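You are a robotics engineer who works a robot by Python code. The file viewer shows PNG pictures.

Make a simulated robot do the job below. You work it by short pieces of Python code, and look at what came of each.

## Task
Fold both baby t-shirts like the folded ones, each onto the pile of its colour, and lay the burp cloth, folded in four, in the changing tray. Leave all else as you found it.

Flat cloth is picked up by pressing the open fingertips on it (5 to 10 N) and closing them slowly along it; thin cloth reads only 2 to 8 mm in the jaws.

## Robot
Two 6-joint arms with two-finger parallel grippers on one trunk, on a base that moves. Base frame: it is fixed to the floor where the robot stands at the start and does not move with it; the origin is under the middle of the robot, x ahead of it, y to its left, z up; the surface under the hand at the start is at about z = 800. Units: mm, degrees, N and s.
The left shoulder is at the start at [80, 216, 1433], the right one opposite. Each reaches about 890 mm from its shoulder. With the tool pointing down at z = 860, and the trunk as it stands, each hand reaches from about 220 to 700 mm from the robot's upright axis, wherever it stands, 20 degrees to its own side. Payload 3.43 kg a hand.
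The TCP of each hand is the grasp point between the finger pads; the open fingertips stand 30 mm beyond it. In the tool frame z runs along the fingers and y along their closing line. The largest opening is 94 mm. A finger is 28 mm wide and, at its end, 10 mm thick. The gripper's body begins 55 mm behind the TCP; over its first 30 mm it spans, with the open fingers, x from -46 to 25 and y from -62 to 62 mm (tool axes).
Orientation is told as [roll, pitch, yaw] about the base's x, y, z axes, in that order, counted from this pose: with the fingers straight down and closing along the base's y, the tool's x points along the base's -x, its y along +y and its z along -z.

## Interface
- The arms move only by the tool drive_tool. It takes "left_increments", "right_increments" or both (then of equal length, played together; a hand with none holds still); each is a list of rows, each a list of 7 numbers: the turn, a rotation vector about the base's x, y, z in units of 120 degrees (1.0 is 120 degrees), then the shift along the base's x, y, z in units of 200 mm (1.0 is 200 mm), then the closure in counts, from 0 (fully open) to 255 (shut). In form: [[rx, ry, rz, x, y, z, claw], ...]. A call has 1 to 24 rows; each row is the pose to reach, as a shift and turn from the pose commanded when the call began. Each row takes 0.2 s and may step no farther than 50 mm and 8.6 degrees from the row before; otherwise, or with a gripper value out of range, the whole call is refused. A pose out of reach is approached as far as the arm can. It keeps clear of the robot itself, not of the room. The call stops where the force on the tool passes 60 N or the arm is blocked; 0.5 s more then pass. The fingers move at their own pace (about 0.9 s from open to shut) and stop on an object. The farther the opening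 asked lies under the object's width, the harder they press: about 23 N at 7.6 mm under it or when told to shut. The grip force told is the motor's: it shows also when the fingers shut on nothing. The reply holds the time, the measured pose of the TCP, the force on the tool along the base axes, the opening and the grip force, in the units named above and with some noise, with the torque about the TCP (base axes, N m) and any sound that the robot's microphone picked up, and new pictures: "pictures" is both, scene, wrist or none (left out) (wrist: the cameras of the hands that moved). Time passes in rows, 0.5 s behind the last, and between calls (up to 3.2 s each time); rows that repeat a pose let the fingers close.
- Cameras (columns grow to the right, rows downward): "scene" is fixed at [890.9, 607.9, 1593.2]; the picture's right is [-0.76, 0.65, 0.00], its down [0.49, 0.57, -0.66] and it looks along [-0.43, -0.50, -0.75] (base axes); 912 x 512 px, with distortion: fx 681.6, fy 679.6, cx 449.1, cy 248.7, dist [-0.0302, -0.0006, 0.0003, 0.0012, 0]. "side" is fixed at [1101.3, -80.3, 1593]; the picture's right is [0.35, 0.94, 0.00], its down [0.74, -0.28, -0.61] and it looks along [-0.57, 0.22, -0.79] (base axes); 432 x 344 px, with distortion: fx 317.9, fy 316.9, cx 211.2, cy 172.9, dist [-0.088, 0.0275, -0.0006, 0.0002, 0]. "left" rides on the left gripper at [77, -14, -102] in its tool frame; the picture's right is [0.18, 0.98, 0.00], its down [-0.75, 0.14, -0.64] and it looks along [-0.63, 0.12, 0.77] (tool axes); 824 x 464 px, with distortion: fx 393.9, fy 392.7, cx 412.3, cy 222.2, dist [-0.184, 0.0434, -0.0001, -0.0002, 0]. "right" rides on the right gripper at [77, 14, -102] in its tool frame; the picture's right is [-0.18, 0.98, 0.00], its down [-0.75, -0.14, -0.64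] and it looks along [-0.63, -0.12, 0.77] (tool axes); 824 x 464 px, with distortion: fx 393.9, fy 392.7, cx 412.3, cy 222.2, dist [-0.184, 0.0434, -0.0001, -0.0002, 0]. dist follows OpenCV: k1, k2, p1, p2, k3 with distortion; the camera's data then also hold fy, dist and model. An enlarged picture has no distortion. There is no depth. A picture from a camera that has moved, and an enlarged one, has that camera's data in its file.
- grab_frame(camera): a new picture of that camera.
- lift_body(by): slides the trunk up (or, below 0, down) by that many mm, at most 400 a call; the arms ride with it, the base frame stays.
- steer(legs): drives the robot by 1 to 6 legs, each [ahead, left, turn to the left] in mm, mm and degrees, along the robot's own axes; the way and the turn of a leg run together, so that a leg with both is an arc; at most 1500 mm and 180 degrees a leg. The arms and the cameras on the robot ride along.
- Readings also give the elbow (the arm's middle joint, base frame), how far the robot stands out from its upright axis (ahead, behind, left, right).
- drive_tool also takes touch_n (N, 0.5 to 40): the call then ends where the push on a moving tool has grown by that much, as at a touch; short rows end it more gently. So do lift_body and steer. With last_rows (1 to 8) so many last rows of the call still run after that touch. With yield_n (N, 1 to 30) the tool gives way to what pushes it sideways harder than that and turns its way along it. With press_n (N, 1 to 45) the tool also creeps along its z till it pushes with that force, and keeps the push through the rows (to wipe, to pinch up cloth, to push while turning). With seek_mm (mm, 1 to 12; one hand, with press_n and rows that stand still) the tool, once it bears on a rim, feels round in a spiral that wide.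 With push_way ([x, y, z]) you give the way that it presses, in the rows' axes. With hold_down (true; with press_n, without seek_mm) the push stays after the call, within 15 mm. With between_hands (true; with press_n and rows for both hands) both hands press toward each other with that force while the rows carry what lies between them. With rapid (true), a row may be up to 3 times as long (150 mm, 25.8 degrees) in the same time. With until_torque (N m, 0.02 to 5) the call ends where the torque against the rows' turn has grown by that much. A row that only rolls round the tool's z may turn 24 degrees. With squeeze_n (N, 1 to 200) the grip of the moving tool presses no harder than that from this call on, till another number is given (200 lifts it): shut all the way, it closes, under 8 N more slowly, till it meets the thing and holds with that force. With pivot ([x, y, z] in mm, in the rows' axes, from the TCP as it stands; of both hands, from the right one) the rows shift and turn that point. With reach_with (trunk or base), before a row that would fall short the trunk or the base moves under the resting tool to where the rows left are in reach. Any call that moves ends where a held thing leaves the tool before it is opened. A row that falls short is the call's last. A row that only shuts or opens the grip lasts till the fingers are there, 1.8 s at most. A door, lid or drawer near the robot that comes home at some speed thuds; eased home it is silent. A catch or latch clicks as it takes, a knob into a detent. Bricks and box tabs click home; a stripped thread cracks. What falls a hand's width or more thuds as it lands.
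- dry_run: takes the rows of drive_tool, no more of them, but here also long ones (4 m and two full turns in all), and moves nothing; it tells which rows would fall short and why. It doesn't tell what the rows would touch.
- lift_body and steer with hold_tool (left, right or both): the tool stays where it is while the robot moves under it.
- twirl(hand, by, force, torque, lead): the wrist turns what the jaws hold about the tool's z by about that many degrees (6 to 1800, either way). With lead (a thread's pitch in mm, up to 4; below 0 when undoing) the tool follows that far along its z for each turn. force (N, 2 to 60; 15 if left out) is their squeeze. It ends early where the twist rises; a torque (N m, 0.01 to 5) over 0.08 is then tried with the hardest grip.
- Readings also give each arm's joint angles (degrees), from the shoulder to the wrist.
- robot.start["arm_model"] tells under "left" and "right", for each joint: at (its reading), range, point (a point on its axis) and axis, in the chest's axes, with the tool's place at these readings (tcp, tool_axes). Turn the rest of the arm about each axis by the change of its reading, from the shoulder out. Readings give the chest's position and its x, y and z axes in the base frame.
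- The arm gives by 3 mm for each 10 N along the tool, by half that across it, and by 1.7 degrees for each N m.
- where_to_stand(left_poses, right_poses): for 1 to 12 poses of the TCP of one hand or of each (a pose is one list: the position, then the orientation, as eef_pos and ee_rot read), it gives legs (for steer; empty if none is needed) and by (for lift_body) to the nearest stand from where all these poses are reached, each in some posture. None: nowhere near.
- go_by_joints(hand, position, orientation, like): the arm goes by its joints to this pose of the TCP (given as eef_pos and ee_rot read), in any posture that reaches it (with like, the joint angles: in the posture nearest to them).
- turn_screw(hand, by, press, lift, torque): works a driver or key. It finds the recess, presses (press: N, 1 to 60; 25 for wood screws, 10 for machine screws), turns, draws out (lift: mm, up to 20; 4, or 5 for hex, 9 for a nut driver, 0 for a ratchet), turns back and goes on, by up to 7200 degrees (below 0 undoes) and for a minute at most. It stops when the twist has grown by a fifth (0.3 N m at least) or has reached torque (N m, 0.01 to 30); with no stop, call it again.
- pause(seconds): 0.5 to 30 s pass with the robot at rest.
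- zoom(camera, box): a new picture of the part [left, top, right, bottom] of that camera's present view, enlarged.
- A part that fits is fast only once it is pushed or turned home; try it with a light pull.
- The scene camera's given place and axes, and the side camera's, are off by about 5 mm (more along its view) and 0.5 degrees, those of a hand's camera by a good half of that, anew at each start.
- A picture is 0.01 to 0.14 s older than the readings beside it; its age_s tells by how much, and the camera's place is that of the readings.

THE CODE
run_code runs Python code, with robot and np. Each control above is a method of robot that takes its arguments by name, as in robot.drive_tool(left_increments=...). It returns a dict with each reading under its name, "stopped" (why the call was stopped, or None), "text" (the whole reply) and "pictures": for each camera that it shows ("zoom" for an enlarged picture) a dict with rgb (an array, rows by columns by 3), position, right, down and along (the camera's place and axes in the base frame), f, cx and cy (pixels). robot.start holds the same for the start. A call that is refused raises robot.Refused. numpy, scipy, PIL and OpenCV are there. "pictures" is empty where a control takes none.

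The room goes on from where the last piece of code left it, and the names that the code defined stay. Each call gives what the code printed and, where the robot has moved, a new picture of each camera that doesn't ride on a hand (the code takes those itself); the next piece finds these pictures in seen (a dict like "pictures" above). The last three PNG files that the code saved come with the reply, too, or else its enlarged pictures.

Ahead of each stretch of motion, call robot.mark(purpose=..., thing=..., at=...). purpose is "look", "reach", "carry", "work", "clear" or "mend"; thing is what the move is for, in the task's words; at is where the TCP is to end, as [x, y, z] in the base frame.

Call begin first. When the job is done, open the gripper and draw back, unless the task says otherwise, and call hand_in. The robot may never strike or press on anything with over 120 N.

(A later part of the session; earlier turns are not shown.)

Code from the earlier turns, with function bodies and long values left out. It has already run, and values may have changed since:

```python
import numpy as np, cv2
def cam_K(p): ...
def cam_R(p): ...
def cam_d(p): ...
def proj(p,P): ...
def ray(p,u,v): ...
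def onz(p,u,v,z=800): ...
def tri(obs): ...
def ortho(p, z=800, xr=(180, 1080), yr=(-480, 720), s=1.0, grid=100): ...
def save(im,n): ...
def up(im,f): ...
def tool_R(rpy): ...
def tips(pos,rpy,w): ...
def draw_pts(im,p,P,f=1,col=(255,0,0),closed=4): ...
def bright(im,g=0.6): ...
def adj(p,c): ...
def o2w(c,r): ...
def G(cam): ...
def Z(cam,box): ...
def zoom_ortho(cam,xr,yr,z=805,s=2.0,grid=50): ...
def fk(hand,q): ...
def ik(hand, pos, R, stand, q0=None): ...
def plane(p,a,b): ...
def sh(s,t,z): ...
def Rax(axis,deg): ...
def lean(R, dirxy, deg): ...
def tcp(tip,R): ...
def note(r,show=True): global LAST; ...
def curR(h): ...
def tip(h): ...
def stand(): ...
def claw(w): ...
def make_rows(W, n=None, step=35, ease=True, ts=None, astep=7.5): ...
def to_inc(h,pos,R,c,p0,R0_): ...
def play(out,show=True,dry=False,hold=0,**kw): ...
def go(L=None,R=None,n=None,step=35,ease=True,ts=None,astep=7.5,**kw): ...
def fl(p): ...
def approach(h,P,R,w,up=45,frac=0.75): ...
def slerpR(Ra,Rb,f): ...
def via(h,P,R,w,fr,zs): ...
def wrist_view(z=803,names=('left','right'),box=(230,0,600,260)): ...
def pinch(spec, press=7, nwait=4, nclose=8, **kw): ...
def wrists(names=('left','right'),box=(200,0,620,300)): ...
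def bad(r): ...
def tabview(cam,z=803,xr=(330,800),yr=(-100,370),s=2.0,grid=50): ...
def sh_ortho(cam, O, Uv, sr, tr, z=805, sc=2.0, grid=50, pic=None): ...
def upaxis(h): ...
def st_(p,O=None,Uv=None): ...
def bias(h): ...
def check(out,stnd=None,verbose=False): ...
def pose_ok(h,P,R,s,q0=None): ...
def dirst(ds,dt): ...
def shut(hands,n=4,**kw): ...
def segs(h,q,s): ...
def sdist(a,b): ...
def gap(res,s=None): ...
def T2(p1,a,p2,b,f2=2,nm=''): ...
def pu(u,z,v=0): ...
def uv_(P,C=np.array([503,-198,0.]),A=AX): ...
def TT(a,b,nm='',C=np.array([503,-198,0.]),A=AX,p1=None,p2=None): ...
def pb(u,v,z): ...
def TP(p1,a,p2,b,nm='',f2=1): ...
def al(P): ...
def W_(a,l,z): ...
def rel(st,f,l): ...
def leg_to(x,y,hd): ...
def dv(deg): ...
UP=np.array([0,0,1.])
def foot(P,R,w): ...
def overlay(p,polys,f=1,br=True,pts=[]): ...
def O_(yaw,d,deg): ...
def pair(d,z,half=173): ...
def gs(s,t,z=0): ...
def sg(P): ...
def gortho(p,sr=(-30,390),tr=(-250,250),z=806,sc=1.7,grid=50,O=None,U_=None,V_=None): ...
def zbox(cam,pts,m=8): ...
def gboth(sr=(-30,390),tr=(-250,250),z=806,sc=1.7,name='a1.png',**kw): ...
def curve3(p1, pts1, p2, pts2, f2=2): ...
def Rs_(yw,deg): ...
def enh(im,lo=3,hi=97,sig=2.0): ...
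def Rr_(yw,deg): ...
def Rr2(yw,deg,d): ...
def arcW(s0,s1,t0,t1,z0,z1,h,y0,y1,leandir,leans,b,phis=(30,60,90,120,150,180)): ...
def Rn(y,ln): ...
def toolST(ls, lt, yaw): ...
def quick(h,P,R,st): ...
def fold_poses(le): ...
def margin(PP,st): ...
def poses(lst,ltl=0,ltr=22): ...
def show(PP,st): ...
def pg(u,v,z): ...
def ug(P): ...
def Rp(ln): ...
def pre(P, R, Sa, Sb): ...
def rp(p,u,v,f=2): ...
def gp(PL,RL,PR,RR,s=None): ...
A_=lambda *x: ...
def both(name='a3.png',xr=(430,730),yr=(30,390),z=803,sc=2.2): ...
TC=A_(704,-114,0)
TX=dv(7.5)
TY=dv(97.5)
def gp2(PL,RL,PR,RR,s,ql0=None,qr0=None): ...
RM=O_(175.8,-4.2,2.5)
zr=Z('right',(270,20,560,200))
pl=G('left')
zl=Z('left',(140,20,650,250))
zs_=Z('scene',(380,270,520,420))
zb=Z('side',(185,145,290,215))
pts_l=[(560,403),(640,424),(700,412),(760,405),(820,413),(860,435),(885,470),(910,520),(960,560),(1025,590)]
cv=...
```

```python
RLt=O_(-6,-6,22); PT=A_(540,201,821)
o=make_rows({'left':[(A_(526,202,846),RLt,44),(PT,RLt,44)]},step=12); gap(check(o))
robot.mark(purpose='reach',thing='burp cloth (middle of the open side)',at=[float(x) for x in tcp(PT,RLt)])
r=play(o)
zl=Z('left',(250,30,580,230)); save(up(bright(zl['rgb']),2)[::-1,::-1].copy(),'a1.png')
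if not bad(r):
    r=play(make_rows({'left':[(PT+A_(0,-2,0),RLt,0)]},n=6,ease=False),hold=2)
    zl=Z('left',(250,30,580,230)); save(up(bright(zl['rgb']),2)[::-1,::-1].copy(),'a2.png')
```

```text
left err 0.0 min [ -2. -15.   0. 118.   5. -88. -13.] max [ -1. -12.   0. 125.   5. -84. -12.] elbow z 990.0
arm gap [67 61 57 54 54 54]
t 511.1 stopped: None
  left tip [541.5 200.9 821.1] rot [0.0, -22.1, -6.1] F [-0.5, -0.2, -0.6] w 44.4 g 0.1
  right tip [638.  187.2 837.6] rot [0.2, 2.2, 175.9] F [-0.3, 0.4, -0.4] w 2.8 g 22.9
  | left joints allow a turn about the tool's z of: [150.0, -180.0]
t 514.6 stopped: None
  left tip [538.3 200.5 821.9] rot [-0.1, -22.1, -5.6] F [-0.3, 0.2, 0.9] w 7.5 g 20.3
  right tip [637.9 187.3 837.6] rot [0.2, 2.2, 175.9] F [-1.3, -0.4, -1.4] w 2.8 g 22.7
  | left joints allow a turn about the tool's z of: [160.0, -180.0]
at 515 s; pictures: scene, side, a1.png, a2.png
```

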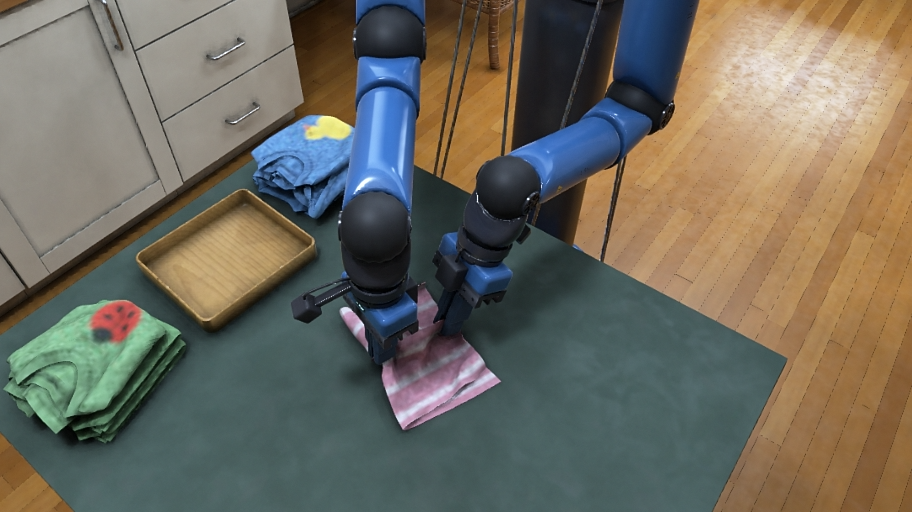

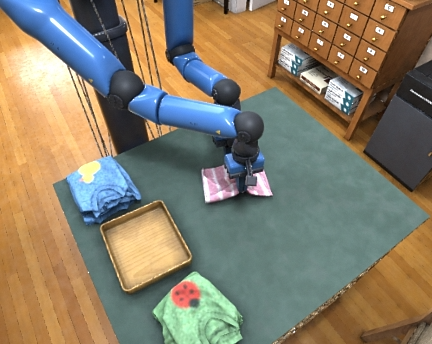

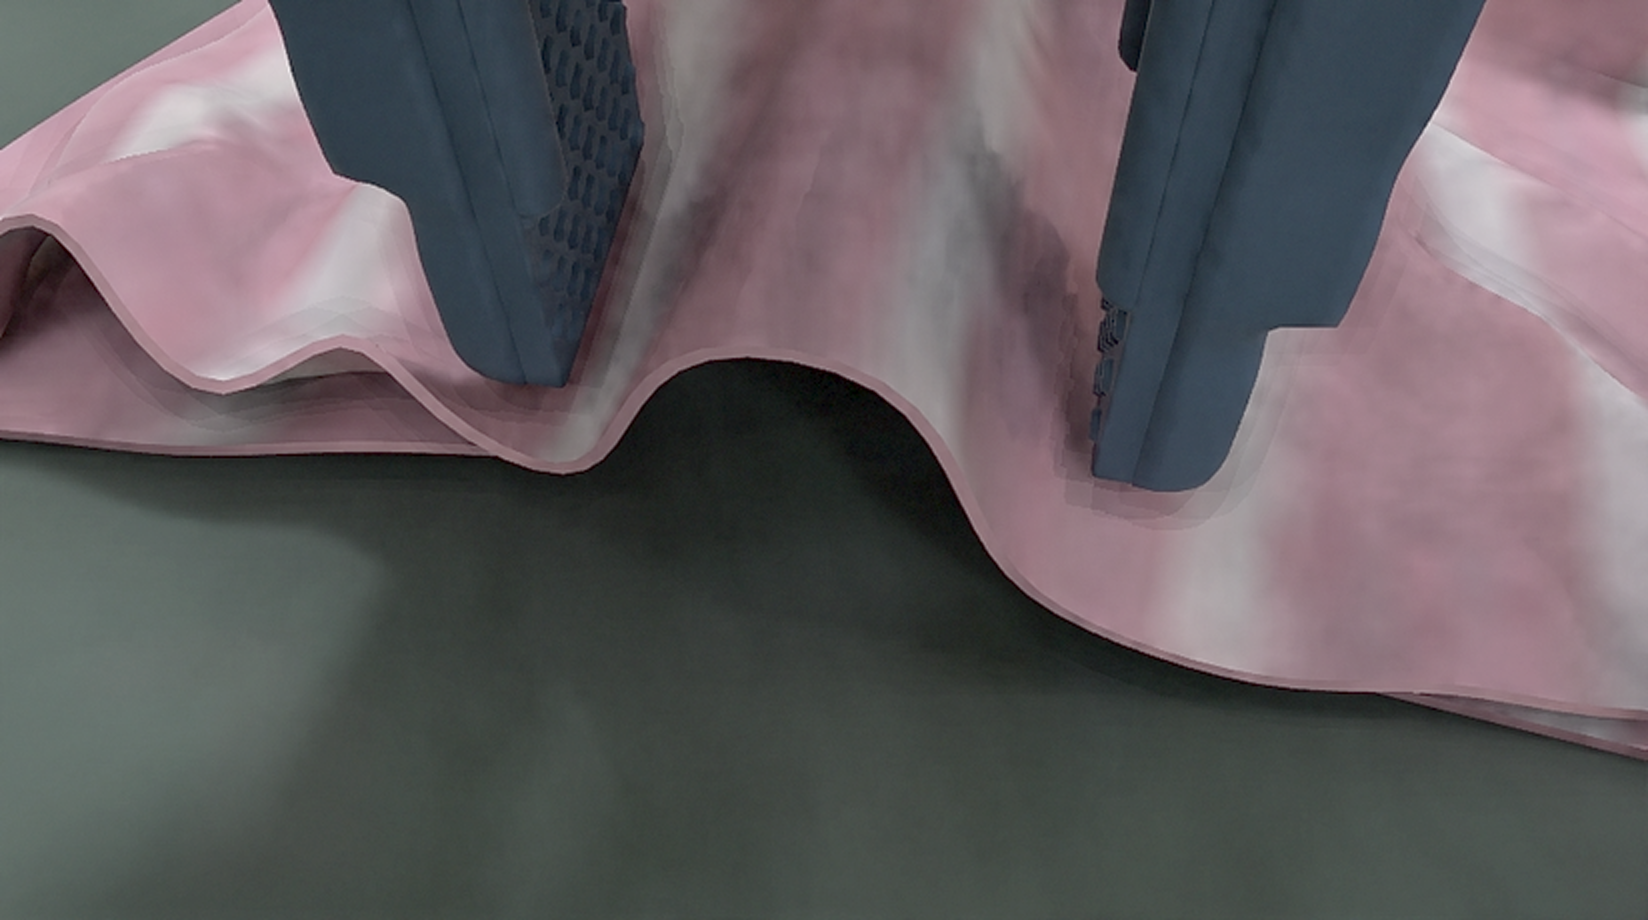

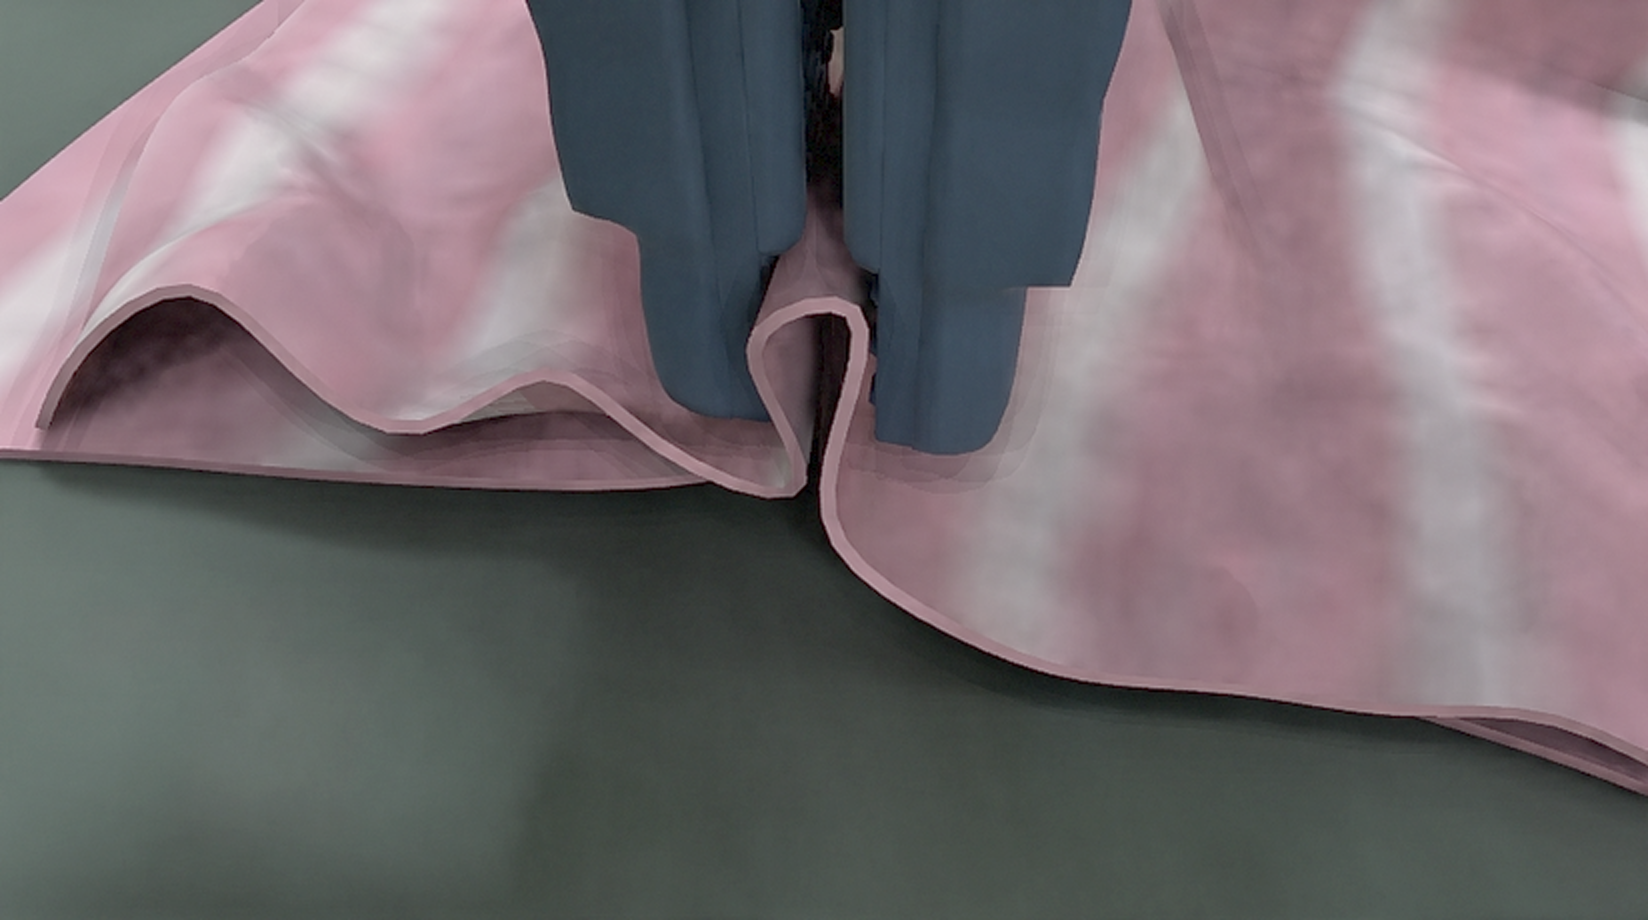

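```python
def tr(u,v,z): return TC+TX*u+TY*v+UP*z
def ut(P): d=np.array(P,float)-TC; return np.round([d@TX,d@TY,P[2]],0)
def pair(C,th,z,ln,ld,sl=14,sr=3,dz=-7,d=101.5):
    # C: middle of the tips; th: direction from the left tip to the right one; ln, ld: common lean and its direction
    e=dv(th); C=np.array([C[0],C[1],0.])
    RL=lean(lean(tool_R([0,0,th]),e[:2],sl),dv(ld)[:2],ln); RR=lean(lean(tool_R([0,0,th+180]),-e[:2],sr),dv(ld)[:2],ln)
    return (C-e*d/2+UP*(z+dz),RL,None),(C+e*d/2+UP*z,RR,None)
Wp=[pair((590,190),-10,885,5,45,20,-1,-12),pair((615,160),-30,935,14,35,17,2),pair((675,70),-58,955,22,20,15,4),pair(tr(40,35,0),-80,958,26,8,14,5)]
LL=[w[0] for w in Wp]; LR=[w[1] for w in Wp]
o=make_rows({'left':LL,'right':LR},step=22,astep=7); gap(check(o)); rd=play(o,dry=True)
```

```text
left err 0.0 min [-29. -12.   0.  96.   1. -99. -63.] max [ -3.  23.   0. 130.   4. -85. -13.] elbow z 988.0
right err 0.0 min [ -40.   15.    0.   56.   -2. -104. -126.] max [ -3.  39.   0. 111.   3. -93. -87.] elbow z 1012.0
arm gap [58 57 57 58 57 57 58 58 58 57 57 58 59 60 60 60 60 60 59 58]
dry 20 rows: every row is in reach
at 515 s; pictures: scene, side
```

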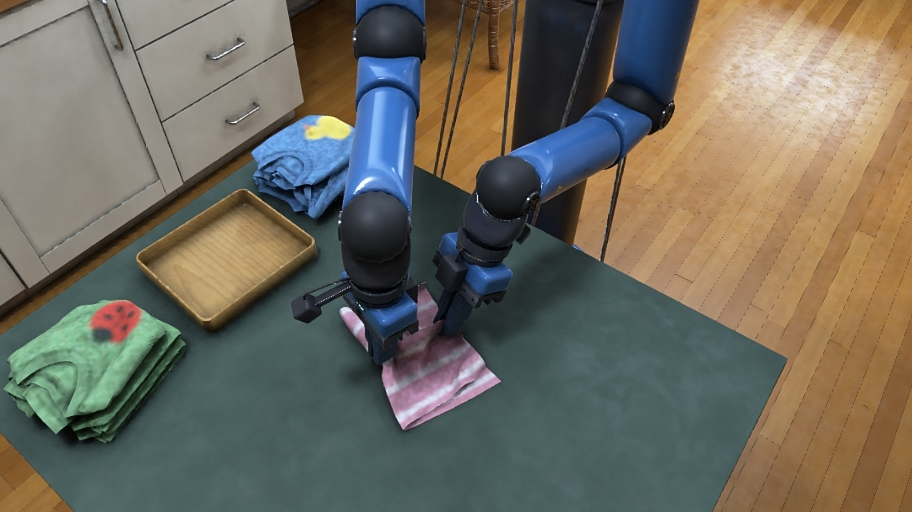

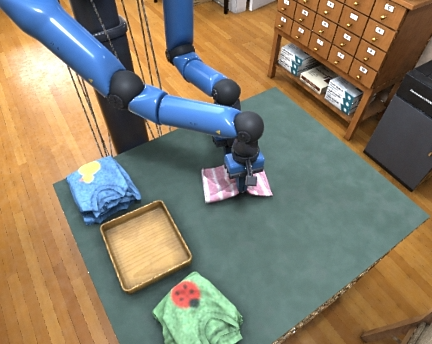

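```python
o=make_rows({'left':LL[:3],'right':LR[:3]},step=20,astep=6.5)
robot.mark(purpose='carry',thing='burp cloth, folded in four, to the changing tray',at=[float(x) for x in tcp(tr(-31,-56,818),LR[-1][1])])
r=play(o)
pts=[(600,-30,800),(600,180,800),(760,-30,800),(760,180,800),(675,10,970),(675,130,970)]
za=Z('scene',zbox('scene',pts,5)); zb=Z('side',zbox('side',pts,5))
save(za['rgb'],'a1.png'); save(up(zb['rgb'],2),'a2.png')
pl=G('left'); pr=G('right'); save(np.vstack([pl['rgb'],pr['rgb']]),'a3.png')
```

```text
t 517.9 stopped: None
  left tip [647.2 113.5 946.7] rot [22.5, -18.3, -64.9] F [-0.1, -0.2, 0.1] w 7.2 g 20.2
  right tip [702.3  28.5 956.3] rot [-21.3, 1.3, 122.7] F [-0.1, -0.5, 0.1] w 2.7 g 23.6
  | left joints allow a turn about the tool's z of: [110.0, -220.0] | right joints allow a turn about the tool's z of: [260.0, -80.0]
at 518 s; pictures: scene, side, a1.png, a2.png, a3.png
```

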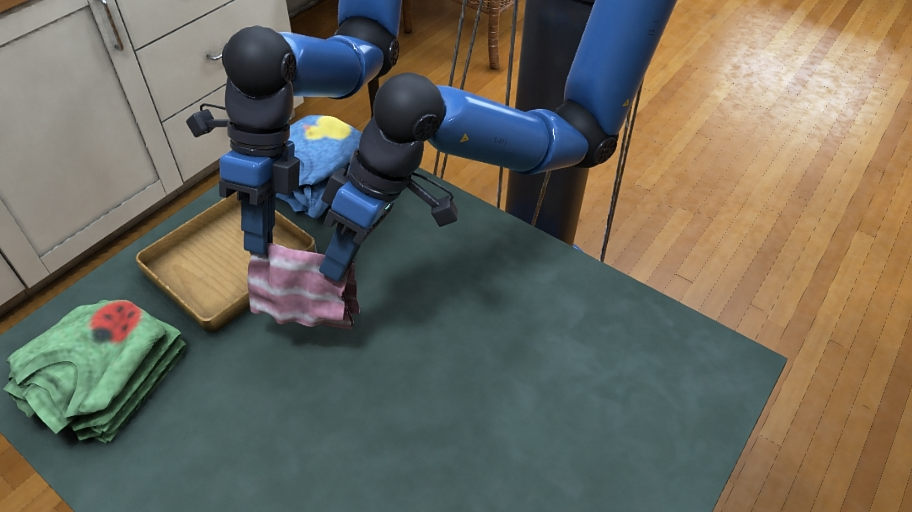

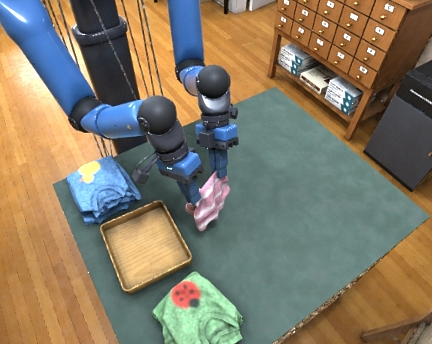

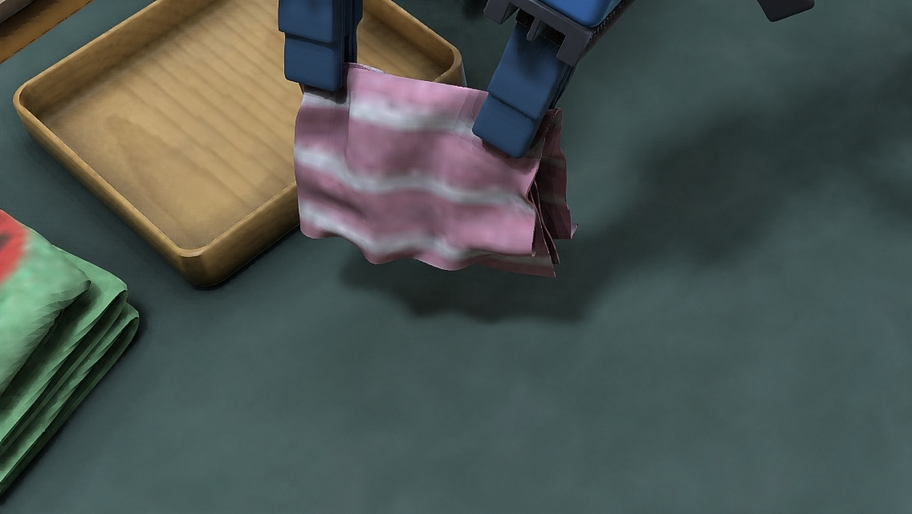

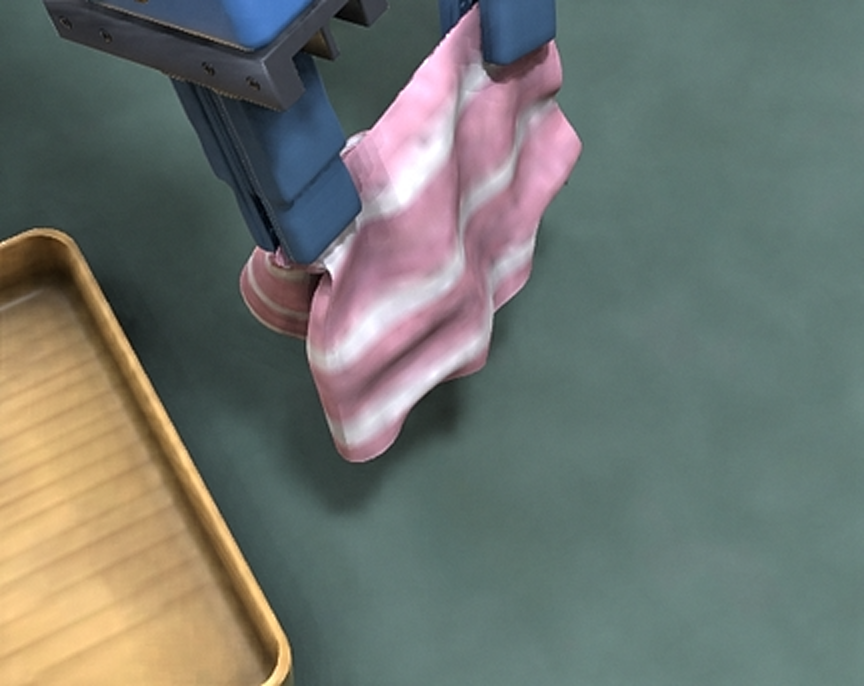

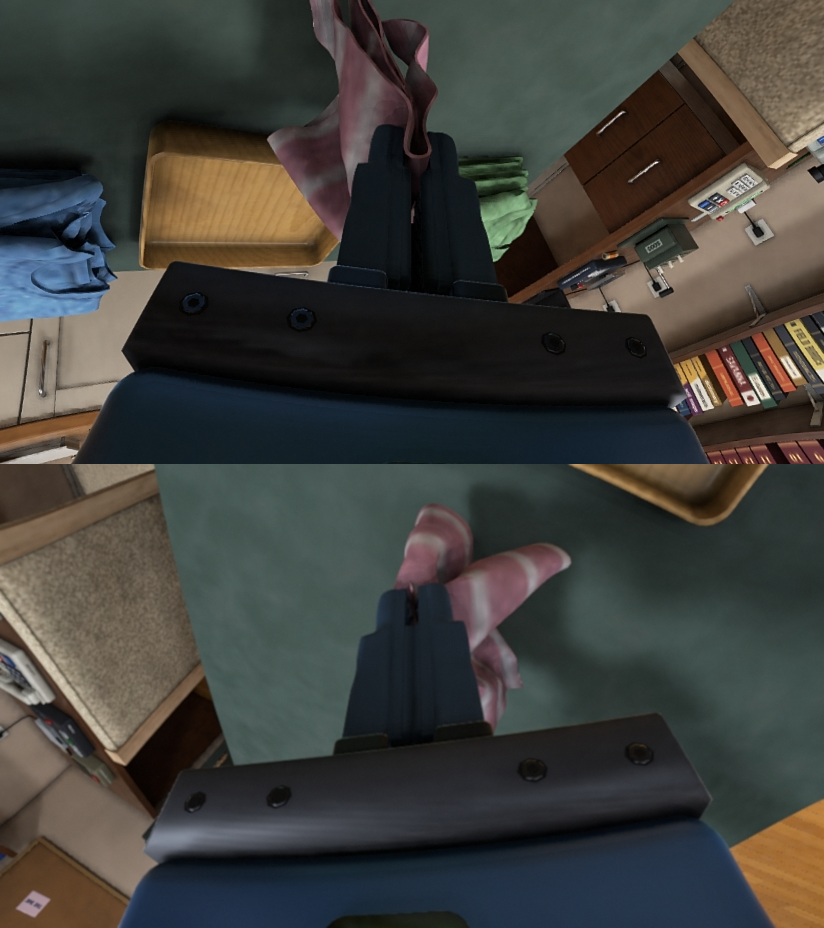

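```python
Cm=(tip('left')+tip('right'))/2; e=tip('right')-tip('left'); e[2]=0; e/=np.linalg.norm(e); f=np.cross(UP,e)
def loc(P): d=P-Cm; print('     fwd %.0f left %.0f z %.0f'%(d@f,-(d@e),d[2]))
loc(TP(pr,(570,561-464),pl,(268,141),'near closed'))
loc(TP(pr,(428,505-464),zb,(360,461),'far closed',f2=2))
loc(TP(za,(305,235),zb,(360,461),'far closed (scene)',f2=2))
loc(TP(za,(555,277),zb,(567,183),'far open inner',f2=2))
loc(TP(za,(532,255),zb,(581,148),'far open outer',f2=2))
loc(TP(za,(577,226),pr,(521,685-464),'near open',f2=1))
```

```text
near closed [647.  14. 853.] err 1.0
     fwd -54 left -33 z -99
far closed [733.  30. 850.] err 1.5
     fwd 27 left -67 z -101
far closed (scene) [736.  31. 855.] err 0.8
     fwd 29 left -67 z -96
far open inner [651. 141. 852.] err 1.9
     fwd 18 left 71 z -99
far open outer [661. 141. 885.] err 0.0
     fwd 27 left 67 z -66
near open [618. 115. 845.] err 0.1
     fwd -24 left 68 z -106
at 518 s; pictures: none, as the robot has not moved
```

```python
TH=-82.5
def pt(u,z,ln,v=-5,th=TH,sl=13,sr=4,dz=-8): return pair(tr(u,v,0),th,z,ln,7.5,sl,sr,dz)
Wp=[pt(-32,956,23,70,-72),pt(-48,950,22,5),pt(-52,932,18),pt(-52,915,14)]
o1=make_rows({'left':[w[0] for w in Wp],'right':[w[1] for w in Wp]},step=20,astep=6.5); gap(check(o1)); rd=play(o1,dry=True)
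Wq=[pt(-38,906,13),pt(-15,897,12),pt(12,872,10),pt(35,843,8),pt(52,825,7)]
for w in Wq: print(gp2(w[0][0],w[0][1],w[1][0],w[1][1],stand(),[-30,20,0,90,0,-90,-60],[0,20,0,90,0,-90,-90]))
```

```text
left err 0.0 min [-38.   7.   0.  97.  -2. -97. -57.] max [-17.  19.   0. 119.   3. -97. -54.] elbow z 997.0
right err 0.0 min [ -22.    4.    0.  105.   -1. -110.  -91.] max [   2.   20.    0.  125.    4. -103.  -87.] elbow z 994.0
arm gap [57 56 56 55 54 54 53 53 53 53 53 53 53 53]
dry 14 rows: every row is in reach
(array([-35.,  21.,   0.,  93.,   4., -96., -57.]), 0.0, array([   2.,    8.,    0.,  114.,    4., -109.,  -88.]), 0.0, 53, (np.int64(2), np.int64(2)))
(array([-34.,  24.,   0.,  86.,   5., -93., -59.]), 0.0, array([   2.,   11.,    0.,  108.,    4., -107.,  -88.]), 0.0, 53, (np.int64(2), np.int64(2)))
(array([-32.,  28.,   0.,  75.,   6., -88., -61.]), 0.0, array([   2.,   15.,    0.,   98.,    4., -103.,  -89.]), 0.0, 53, (np.int64(2), np.int64(2)))
(array([-30.,  33.,   0.,  62.,   8., -82., -63.]), 0.0, array([  2.,  19.,   0.,  87.,   4., -98., -89.]), 0.0, 53, (np.int64(2), np.int64(2)))
(array([-29.,  38.,   0.,  51.,   9., -77., -65.]), 0.0, array([  2.,  22.,   0.,  79.,   4., -94., -89.]), 0.0, 53, (np.int64(2), np.int64(2)))
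at 518 s; pictures: scene, side
```

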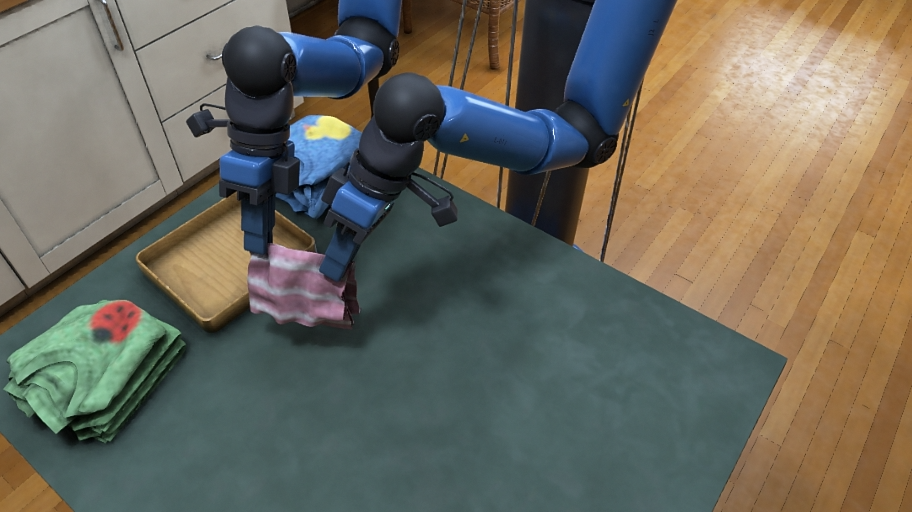

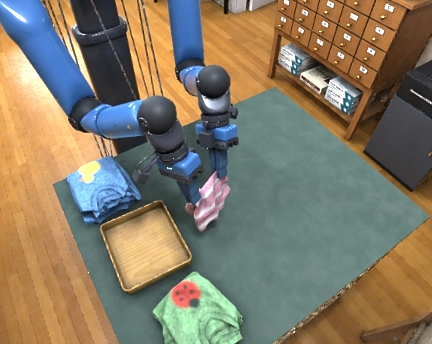

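```python
def pt(u,z,ln,v=-3,th=TH,sl=13,sr=4,dz=-8): return pair(tr(u,v,0),th,z,ln,7.5,sl,sr,dz)
Wp=[pt(-32,956,23,70,-72),pt(-48,950,22,5),pt(-53,932,18),pt(-53,915,14),pt(-38,906,13),pt(-12,897,12)]
o1=make_rows({'left':[w[0] for w in Wp],'right':[w[1] for w in Wp]},ts=[5,3.5,1.6,1.6,1.5,2.2]); gap(check(o1))
robot.mark(purpose='carry',thing='burp cloth, folded in four, into the changing tray',at=[float(x) for x in tcp(*pt(52,825,7)[1][:2])])
r=play(o1)
def tray_pics():
    pts=[tr(u,v,z) for u in (-130,120) for v in (-100,100) for z in (800,900)]
    a=Z('scene',zbox('scene',pts,2)); b=Z('side',zbox('side',pts,2))
    save(a['rgb'],'a1.png'); save(up(b['rgb'],2),'a2.png')
    l=G('left'); r_=G('right'); save(np.vstack([up(l['rgb'][:280],2),up(r_['rgb'][:280],2)]),'a3.png'); return a,b,l,r_
za,zb,pl,pr=tray_pics()
```

```text
left err 0.0 min [-38.   7.   0.  86.  -2. -97. -59.] max [-17.  24.   0. 119.   5. -93. -53.] elbow z 998.0
right err 0.0 min [ -21.    4.    0.  106.   -1. -110.  -91.] max [   1.   19.    0.  125.    4. -104.  -87.] elbow z 994.0
arm gap [56 56 55 54 54 53 53 53 53 53 53 53 53 53 53 53 53]
t 522.0 stopped: None
  left tip [688.5 -67.9 891.6] rot [12.9, -12.4, -85.2] F [0.4, -1.4, -0.5] w 4.8 g 15.2
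  right tip [ 698.  -169.2  898.6] rot [-12.2, -4.0, 98.2] F [-0.4, 1.7, -0.3] w 2.7 g 23.3
  | left joints allow a turn about the tool's z of: [110.0, -230.0] | right joints allow a turn about the tool's z of: [260.0, -80.0]
at 522 s; pictures: scene, side, a1.png, a2.png, a3.png
```

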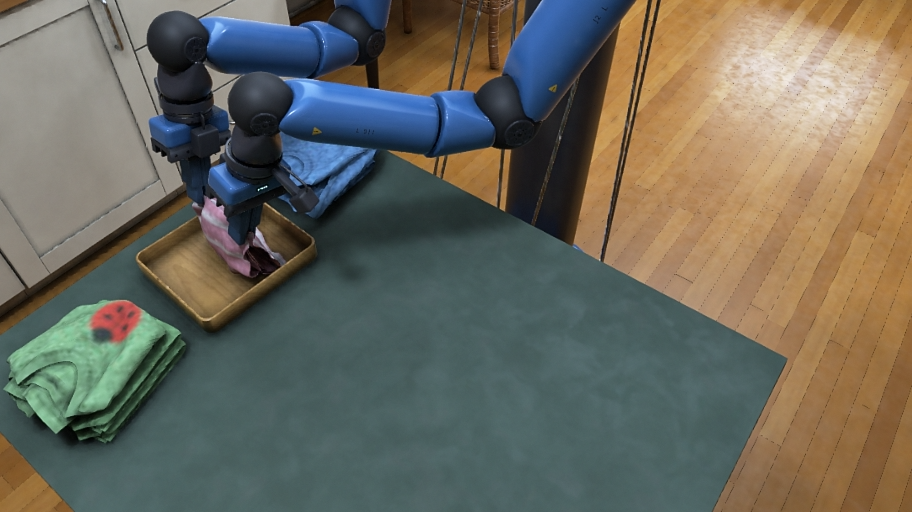

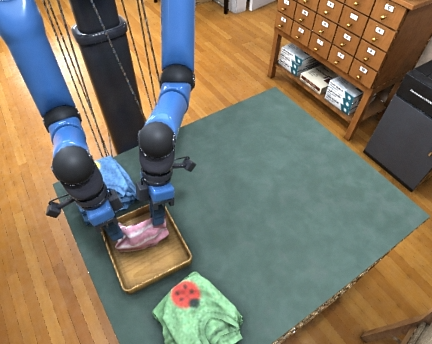

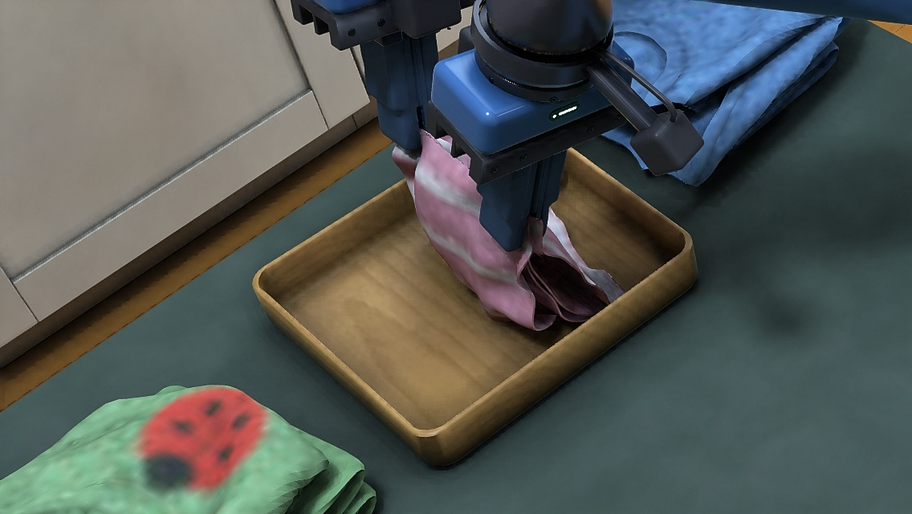

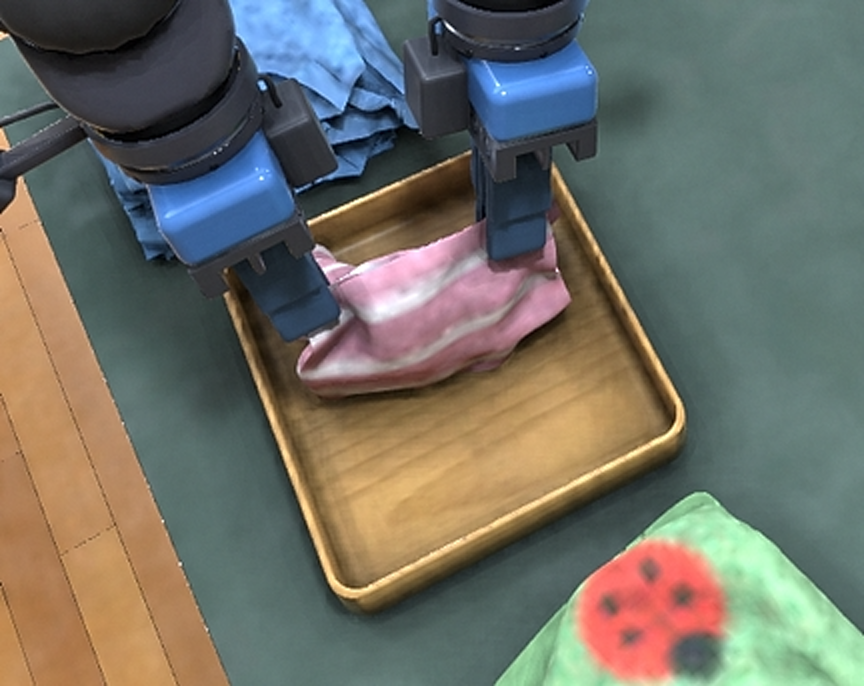

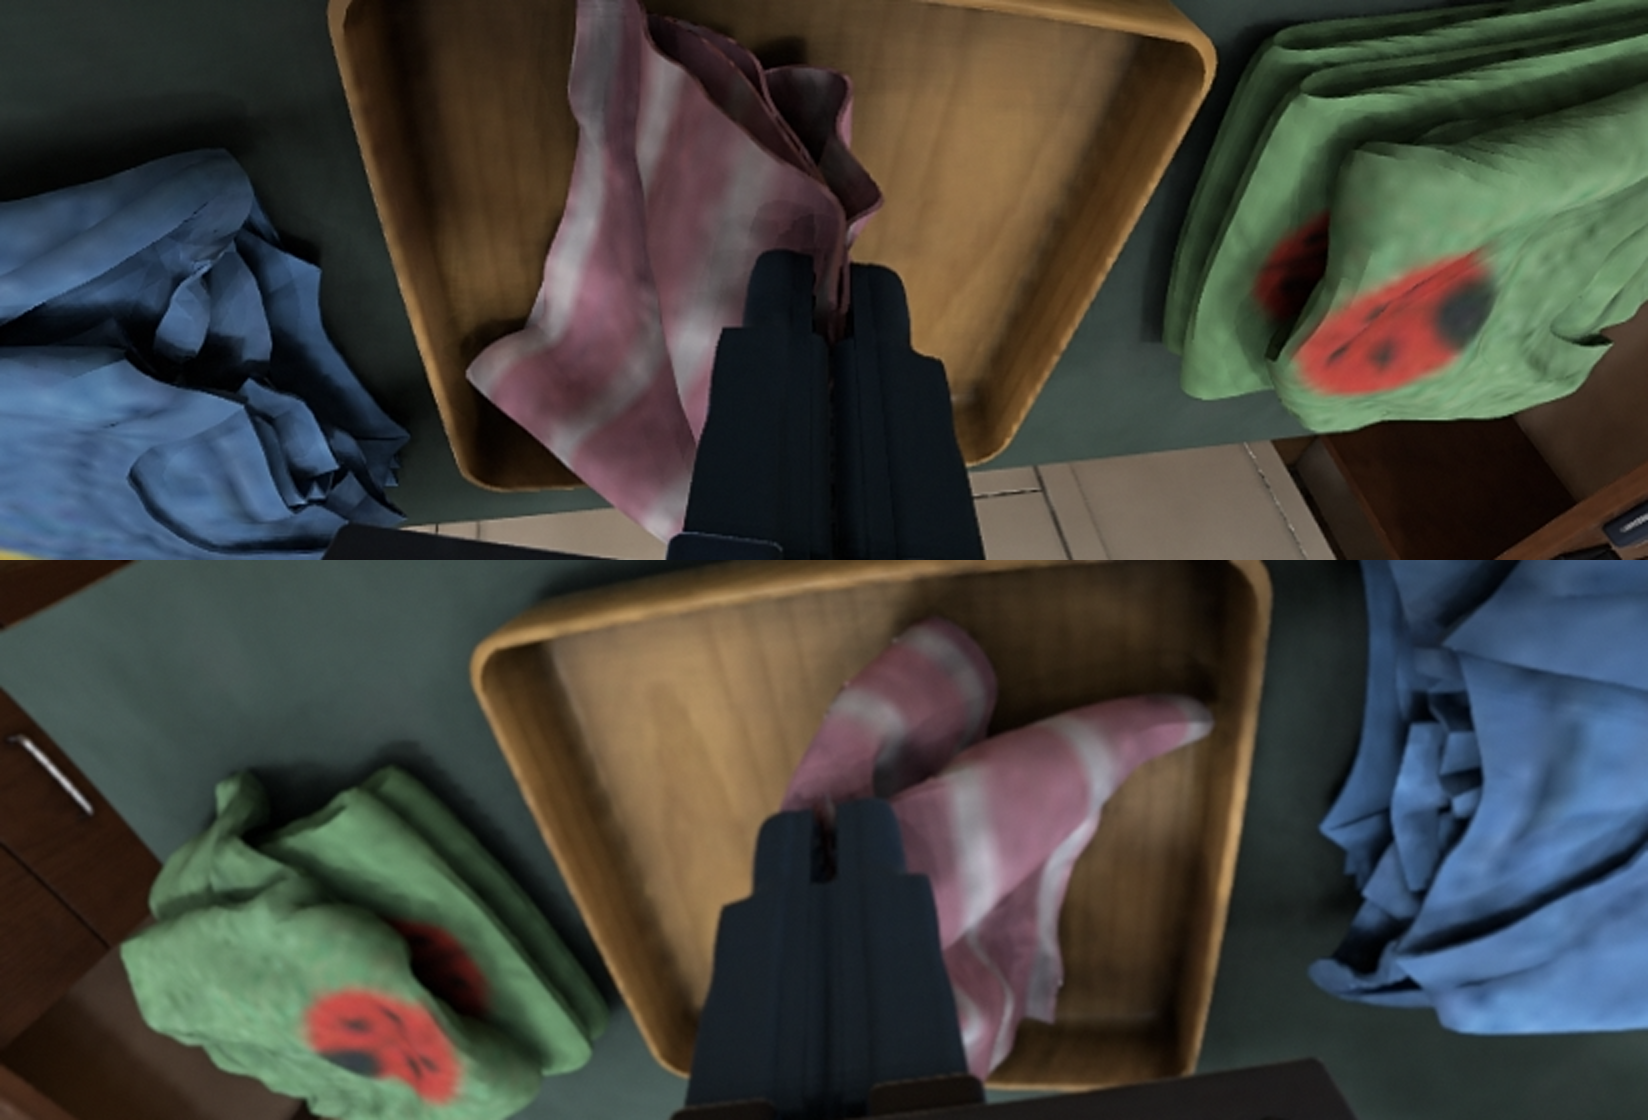

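```python
Wq=[pt(14,876,10),pt(38,848,8),pt(54,827,7)]
o2=make_rows({'left':[w[0] for w in Wq],'right':[w[1] for w in Wq]},step=14); gap(check(o2)); r=play(o2)
za,zb,pl,pr=tray_pics()
```

```text
left err 0.0 min [-33.  25.   0.  51.   5. -93. -65.] max [-29.  38.   0.  84.   9. -77. -59.] elbow z 1040.0
right err 0.0 min [   1.   12.    0.   79.    4. -106.  -89.] max [  2.  23.   0. 106.   4. -95. -88.] elbow z 1006.0
arm gap [53 53 53 53 53 53 53 53 53]
t 524.7 stopped: None
  left tip [750.8 -59.5 819.8] rot [7.0, -13.2, -83.9] F [0.8, -1.8, 5.3] w 4.9 g 15.8
  right tip [ 763.2 -159.   826.6] rot [-7.5, -4.2, 98.2] F [0.4, 0.3, 0.7] w 2.7 g 23.0
  | left joints allow a turn about the tool's z of: [100.0, -230.0] | right joints allow a turn about the tool's z of: [260.0, -80.0]
at 525 s; pictures: scene, side, a1.png, a2.png, a3.png
```

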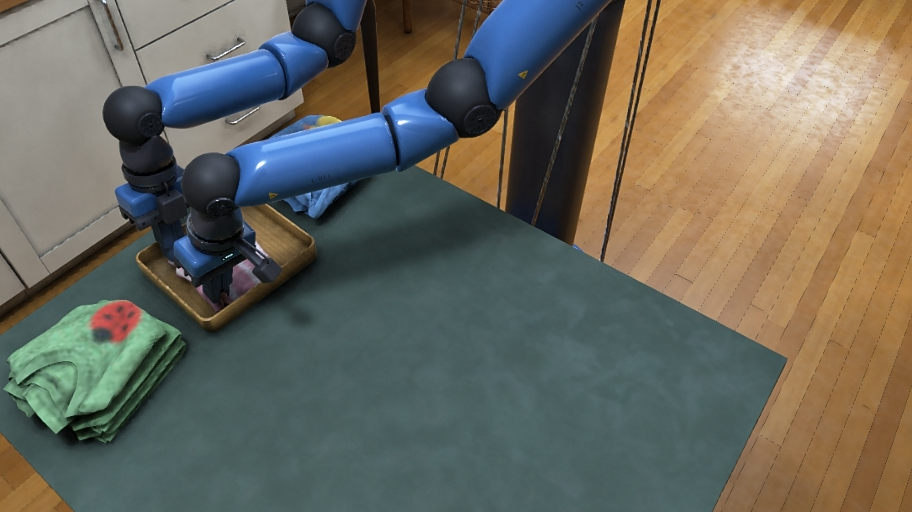

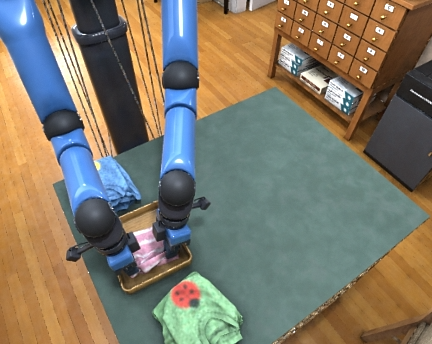

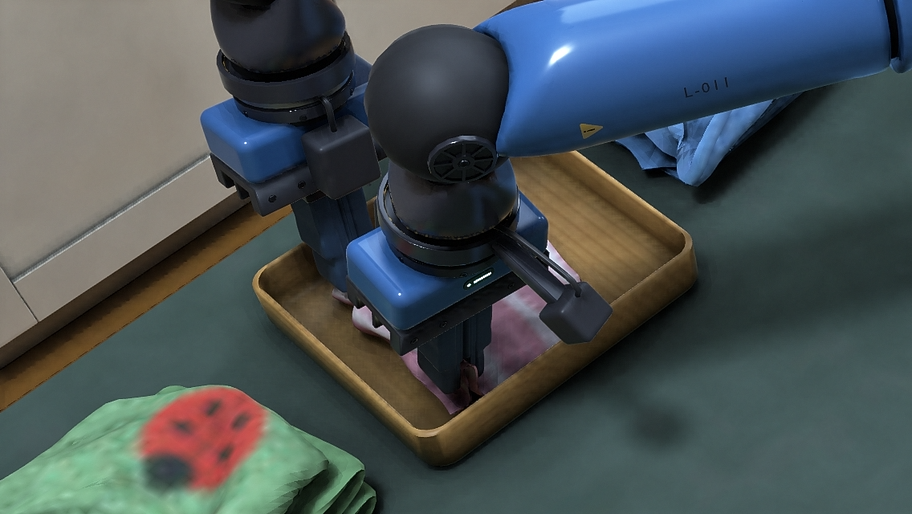

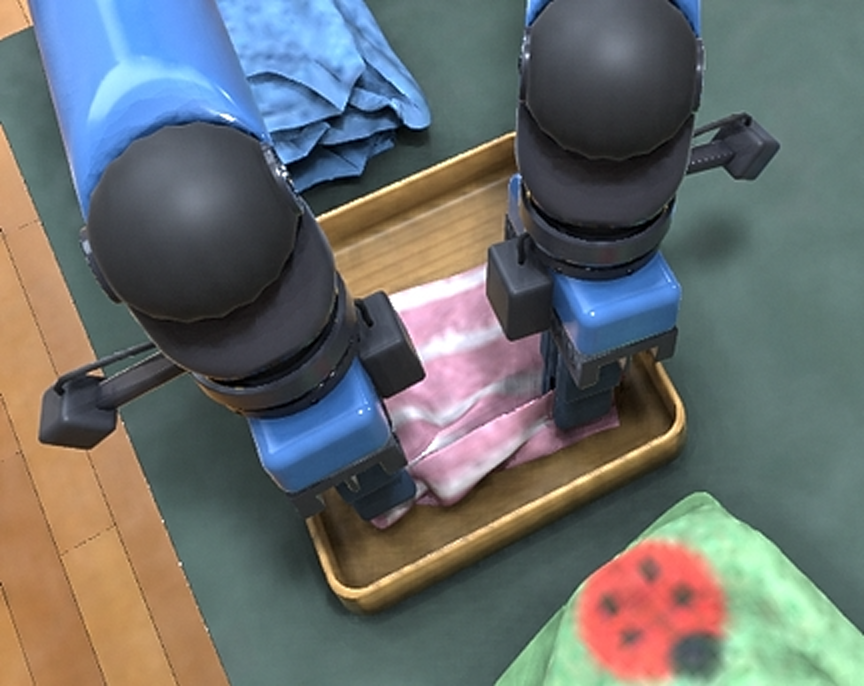

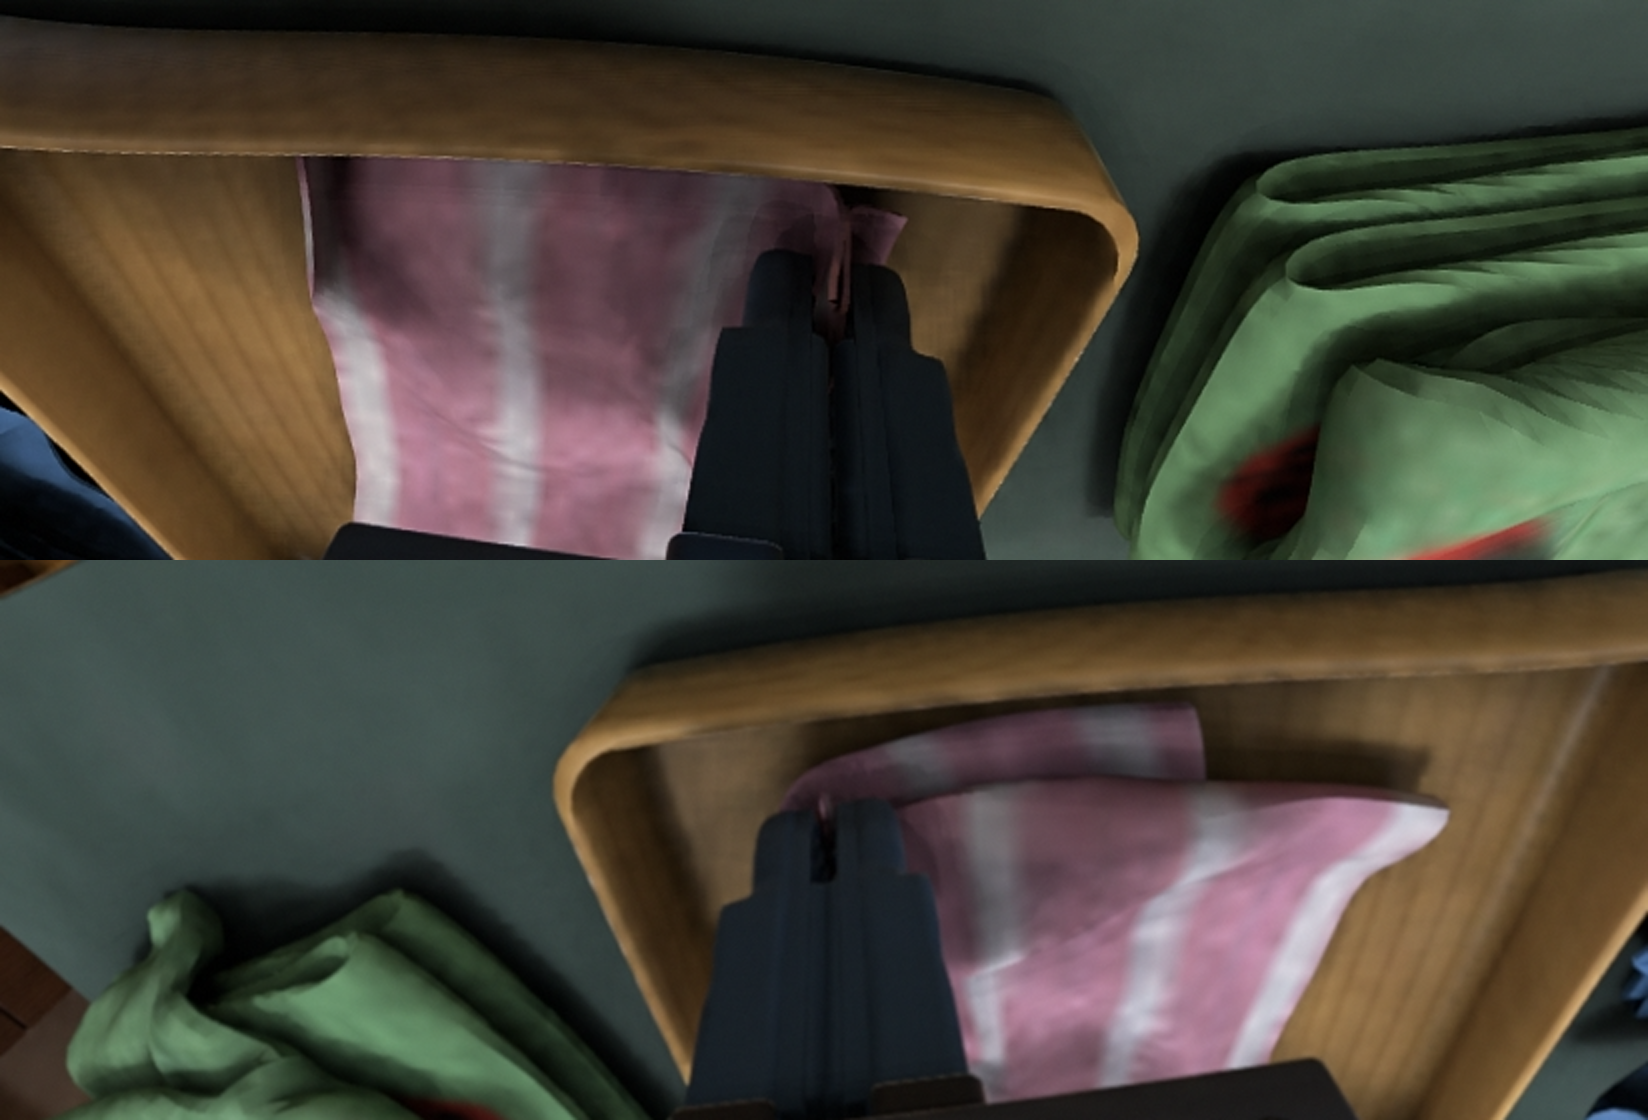

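```python
for nm,uv,z in [('lower end, closed',(1197,705-560),815),('lower end, inner',(1205,775-560),812),('upper end, closed',(1447,815-560),822),('upper end mid',(1272,1055-560),818),('lower s1',(1120,715-560),818),('lower s2',(920,760-560),818)]:
    print(nm, ut(onz(pr,uv[0]/2,uv[1]/2,z)))
for nm,uv,z in [('upper end open',(300,160),825),('upper end',(357,500),816),('bulge',(907,216),812)]:
    print(nm, ut(onz(pl,uv[0]/2,uv[1]/2,z)))
print(ut(tip('left')),ut(tip('right')))
print(ut(TP(pl,(907/2,216/2),zb,(619,427),'bulge',f2=2)))
```

```text
lower end, closed [-16. -78. 815.]
lower end, inner [-20. -62. 812.]
upper end, closed [-65. -57. 822.]
upper end mid [-46.  14. 818.]
lower s1 [ -2. -78. 818.]
lower s2 [ 34. -73. 818.]
upper end open [-33.  80. 825.]
upper end [-58. -33. 816.]
bulge [ 66.  68. 812.]
[ 53.  48. 820.] [ 53. -52. 827.]
bulge [765. -44. 802.] err 0.9
[ 69.  62. 802.]
at 525 s; pictures: none, as the robot has not moved
```

```python
robot.mark(purpose='mend',thing='burp cloth (lay it again so that the ends meet)',at=[float(x) for x in tcp(*pt(36,828,7)[1][:2])])
Wp=[pt(48,846,8),pt(15,890,11),pt(-18,922,15),pt(-50,927,16),pt(-92,925,16)]
o1=make_rows({'left':[w[0] for w in Wp],'right':[w[1] for w in Wp]},step=18); gap(check(o1)); rd=play(o1,dry=True)
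if 'short' not in rd['text']:
    r=play(o1); za,zb,pl,pr=tray_pics()
```

```text
left err 0.0 min [ -40.   14.    0.   54.    1. -100.  -65.] max [-29.  37.   0. 106.   9. -79. -54.] elbow z 1009.0
right err 0.0 min [   1.   -1.    0.   81.    4. -111.  -89.] max [  2.  22.   0. 127.   4. -96. -88.] elbow z 990.0
arm gap [53 53 54 53 53 53 53 53 53 53 53 53 53]
dry 13 rows: every row is in reach
t 527.7 stopped: None
  left tip [607.  -79.3 914.6] rot [16.1, -12.3, -86.2] F [-0.2, -2.0, -0.1] w 5.0 g 15.5
  right tip [ 620.6 -180.6  925.3] rot [-15.6, -3.7, 98.7] F [-0.7, 1.6, -0.9] w 2.7 g 23.0
  | left joints allow a turn about the tool's z of: [110.0, -220.0] | right joints allow a turn about the tool's z of: [260.0, -80.0]
at 528 s; pictures: scene, side, a1.png, a2.png, a3.png
```

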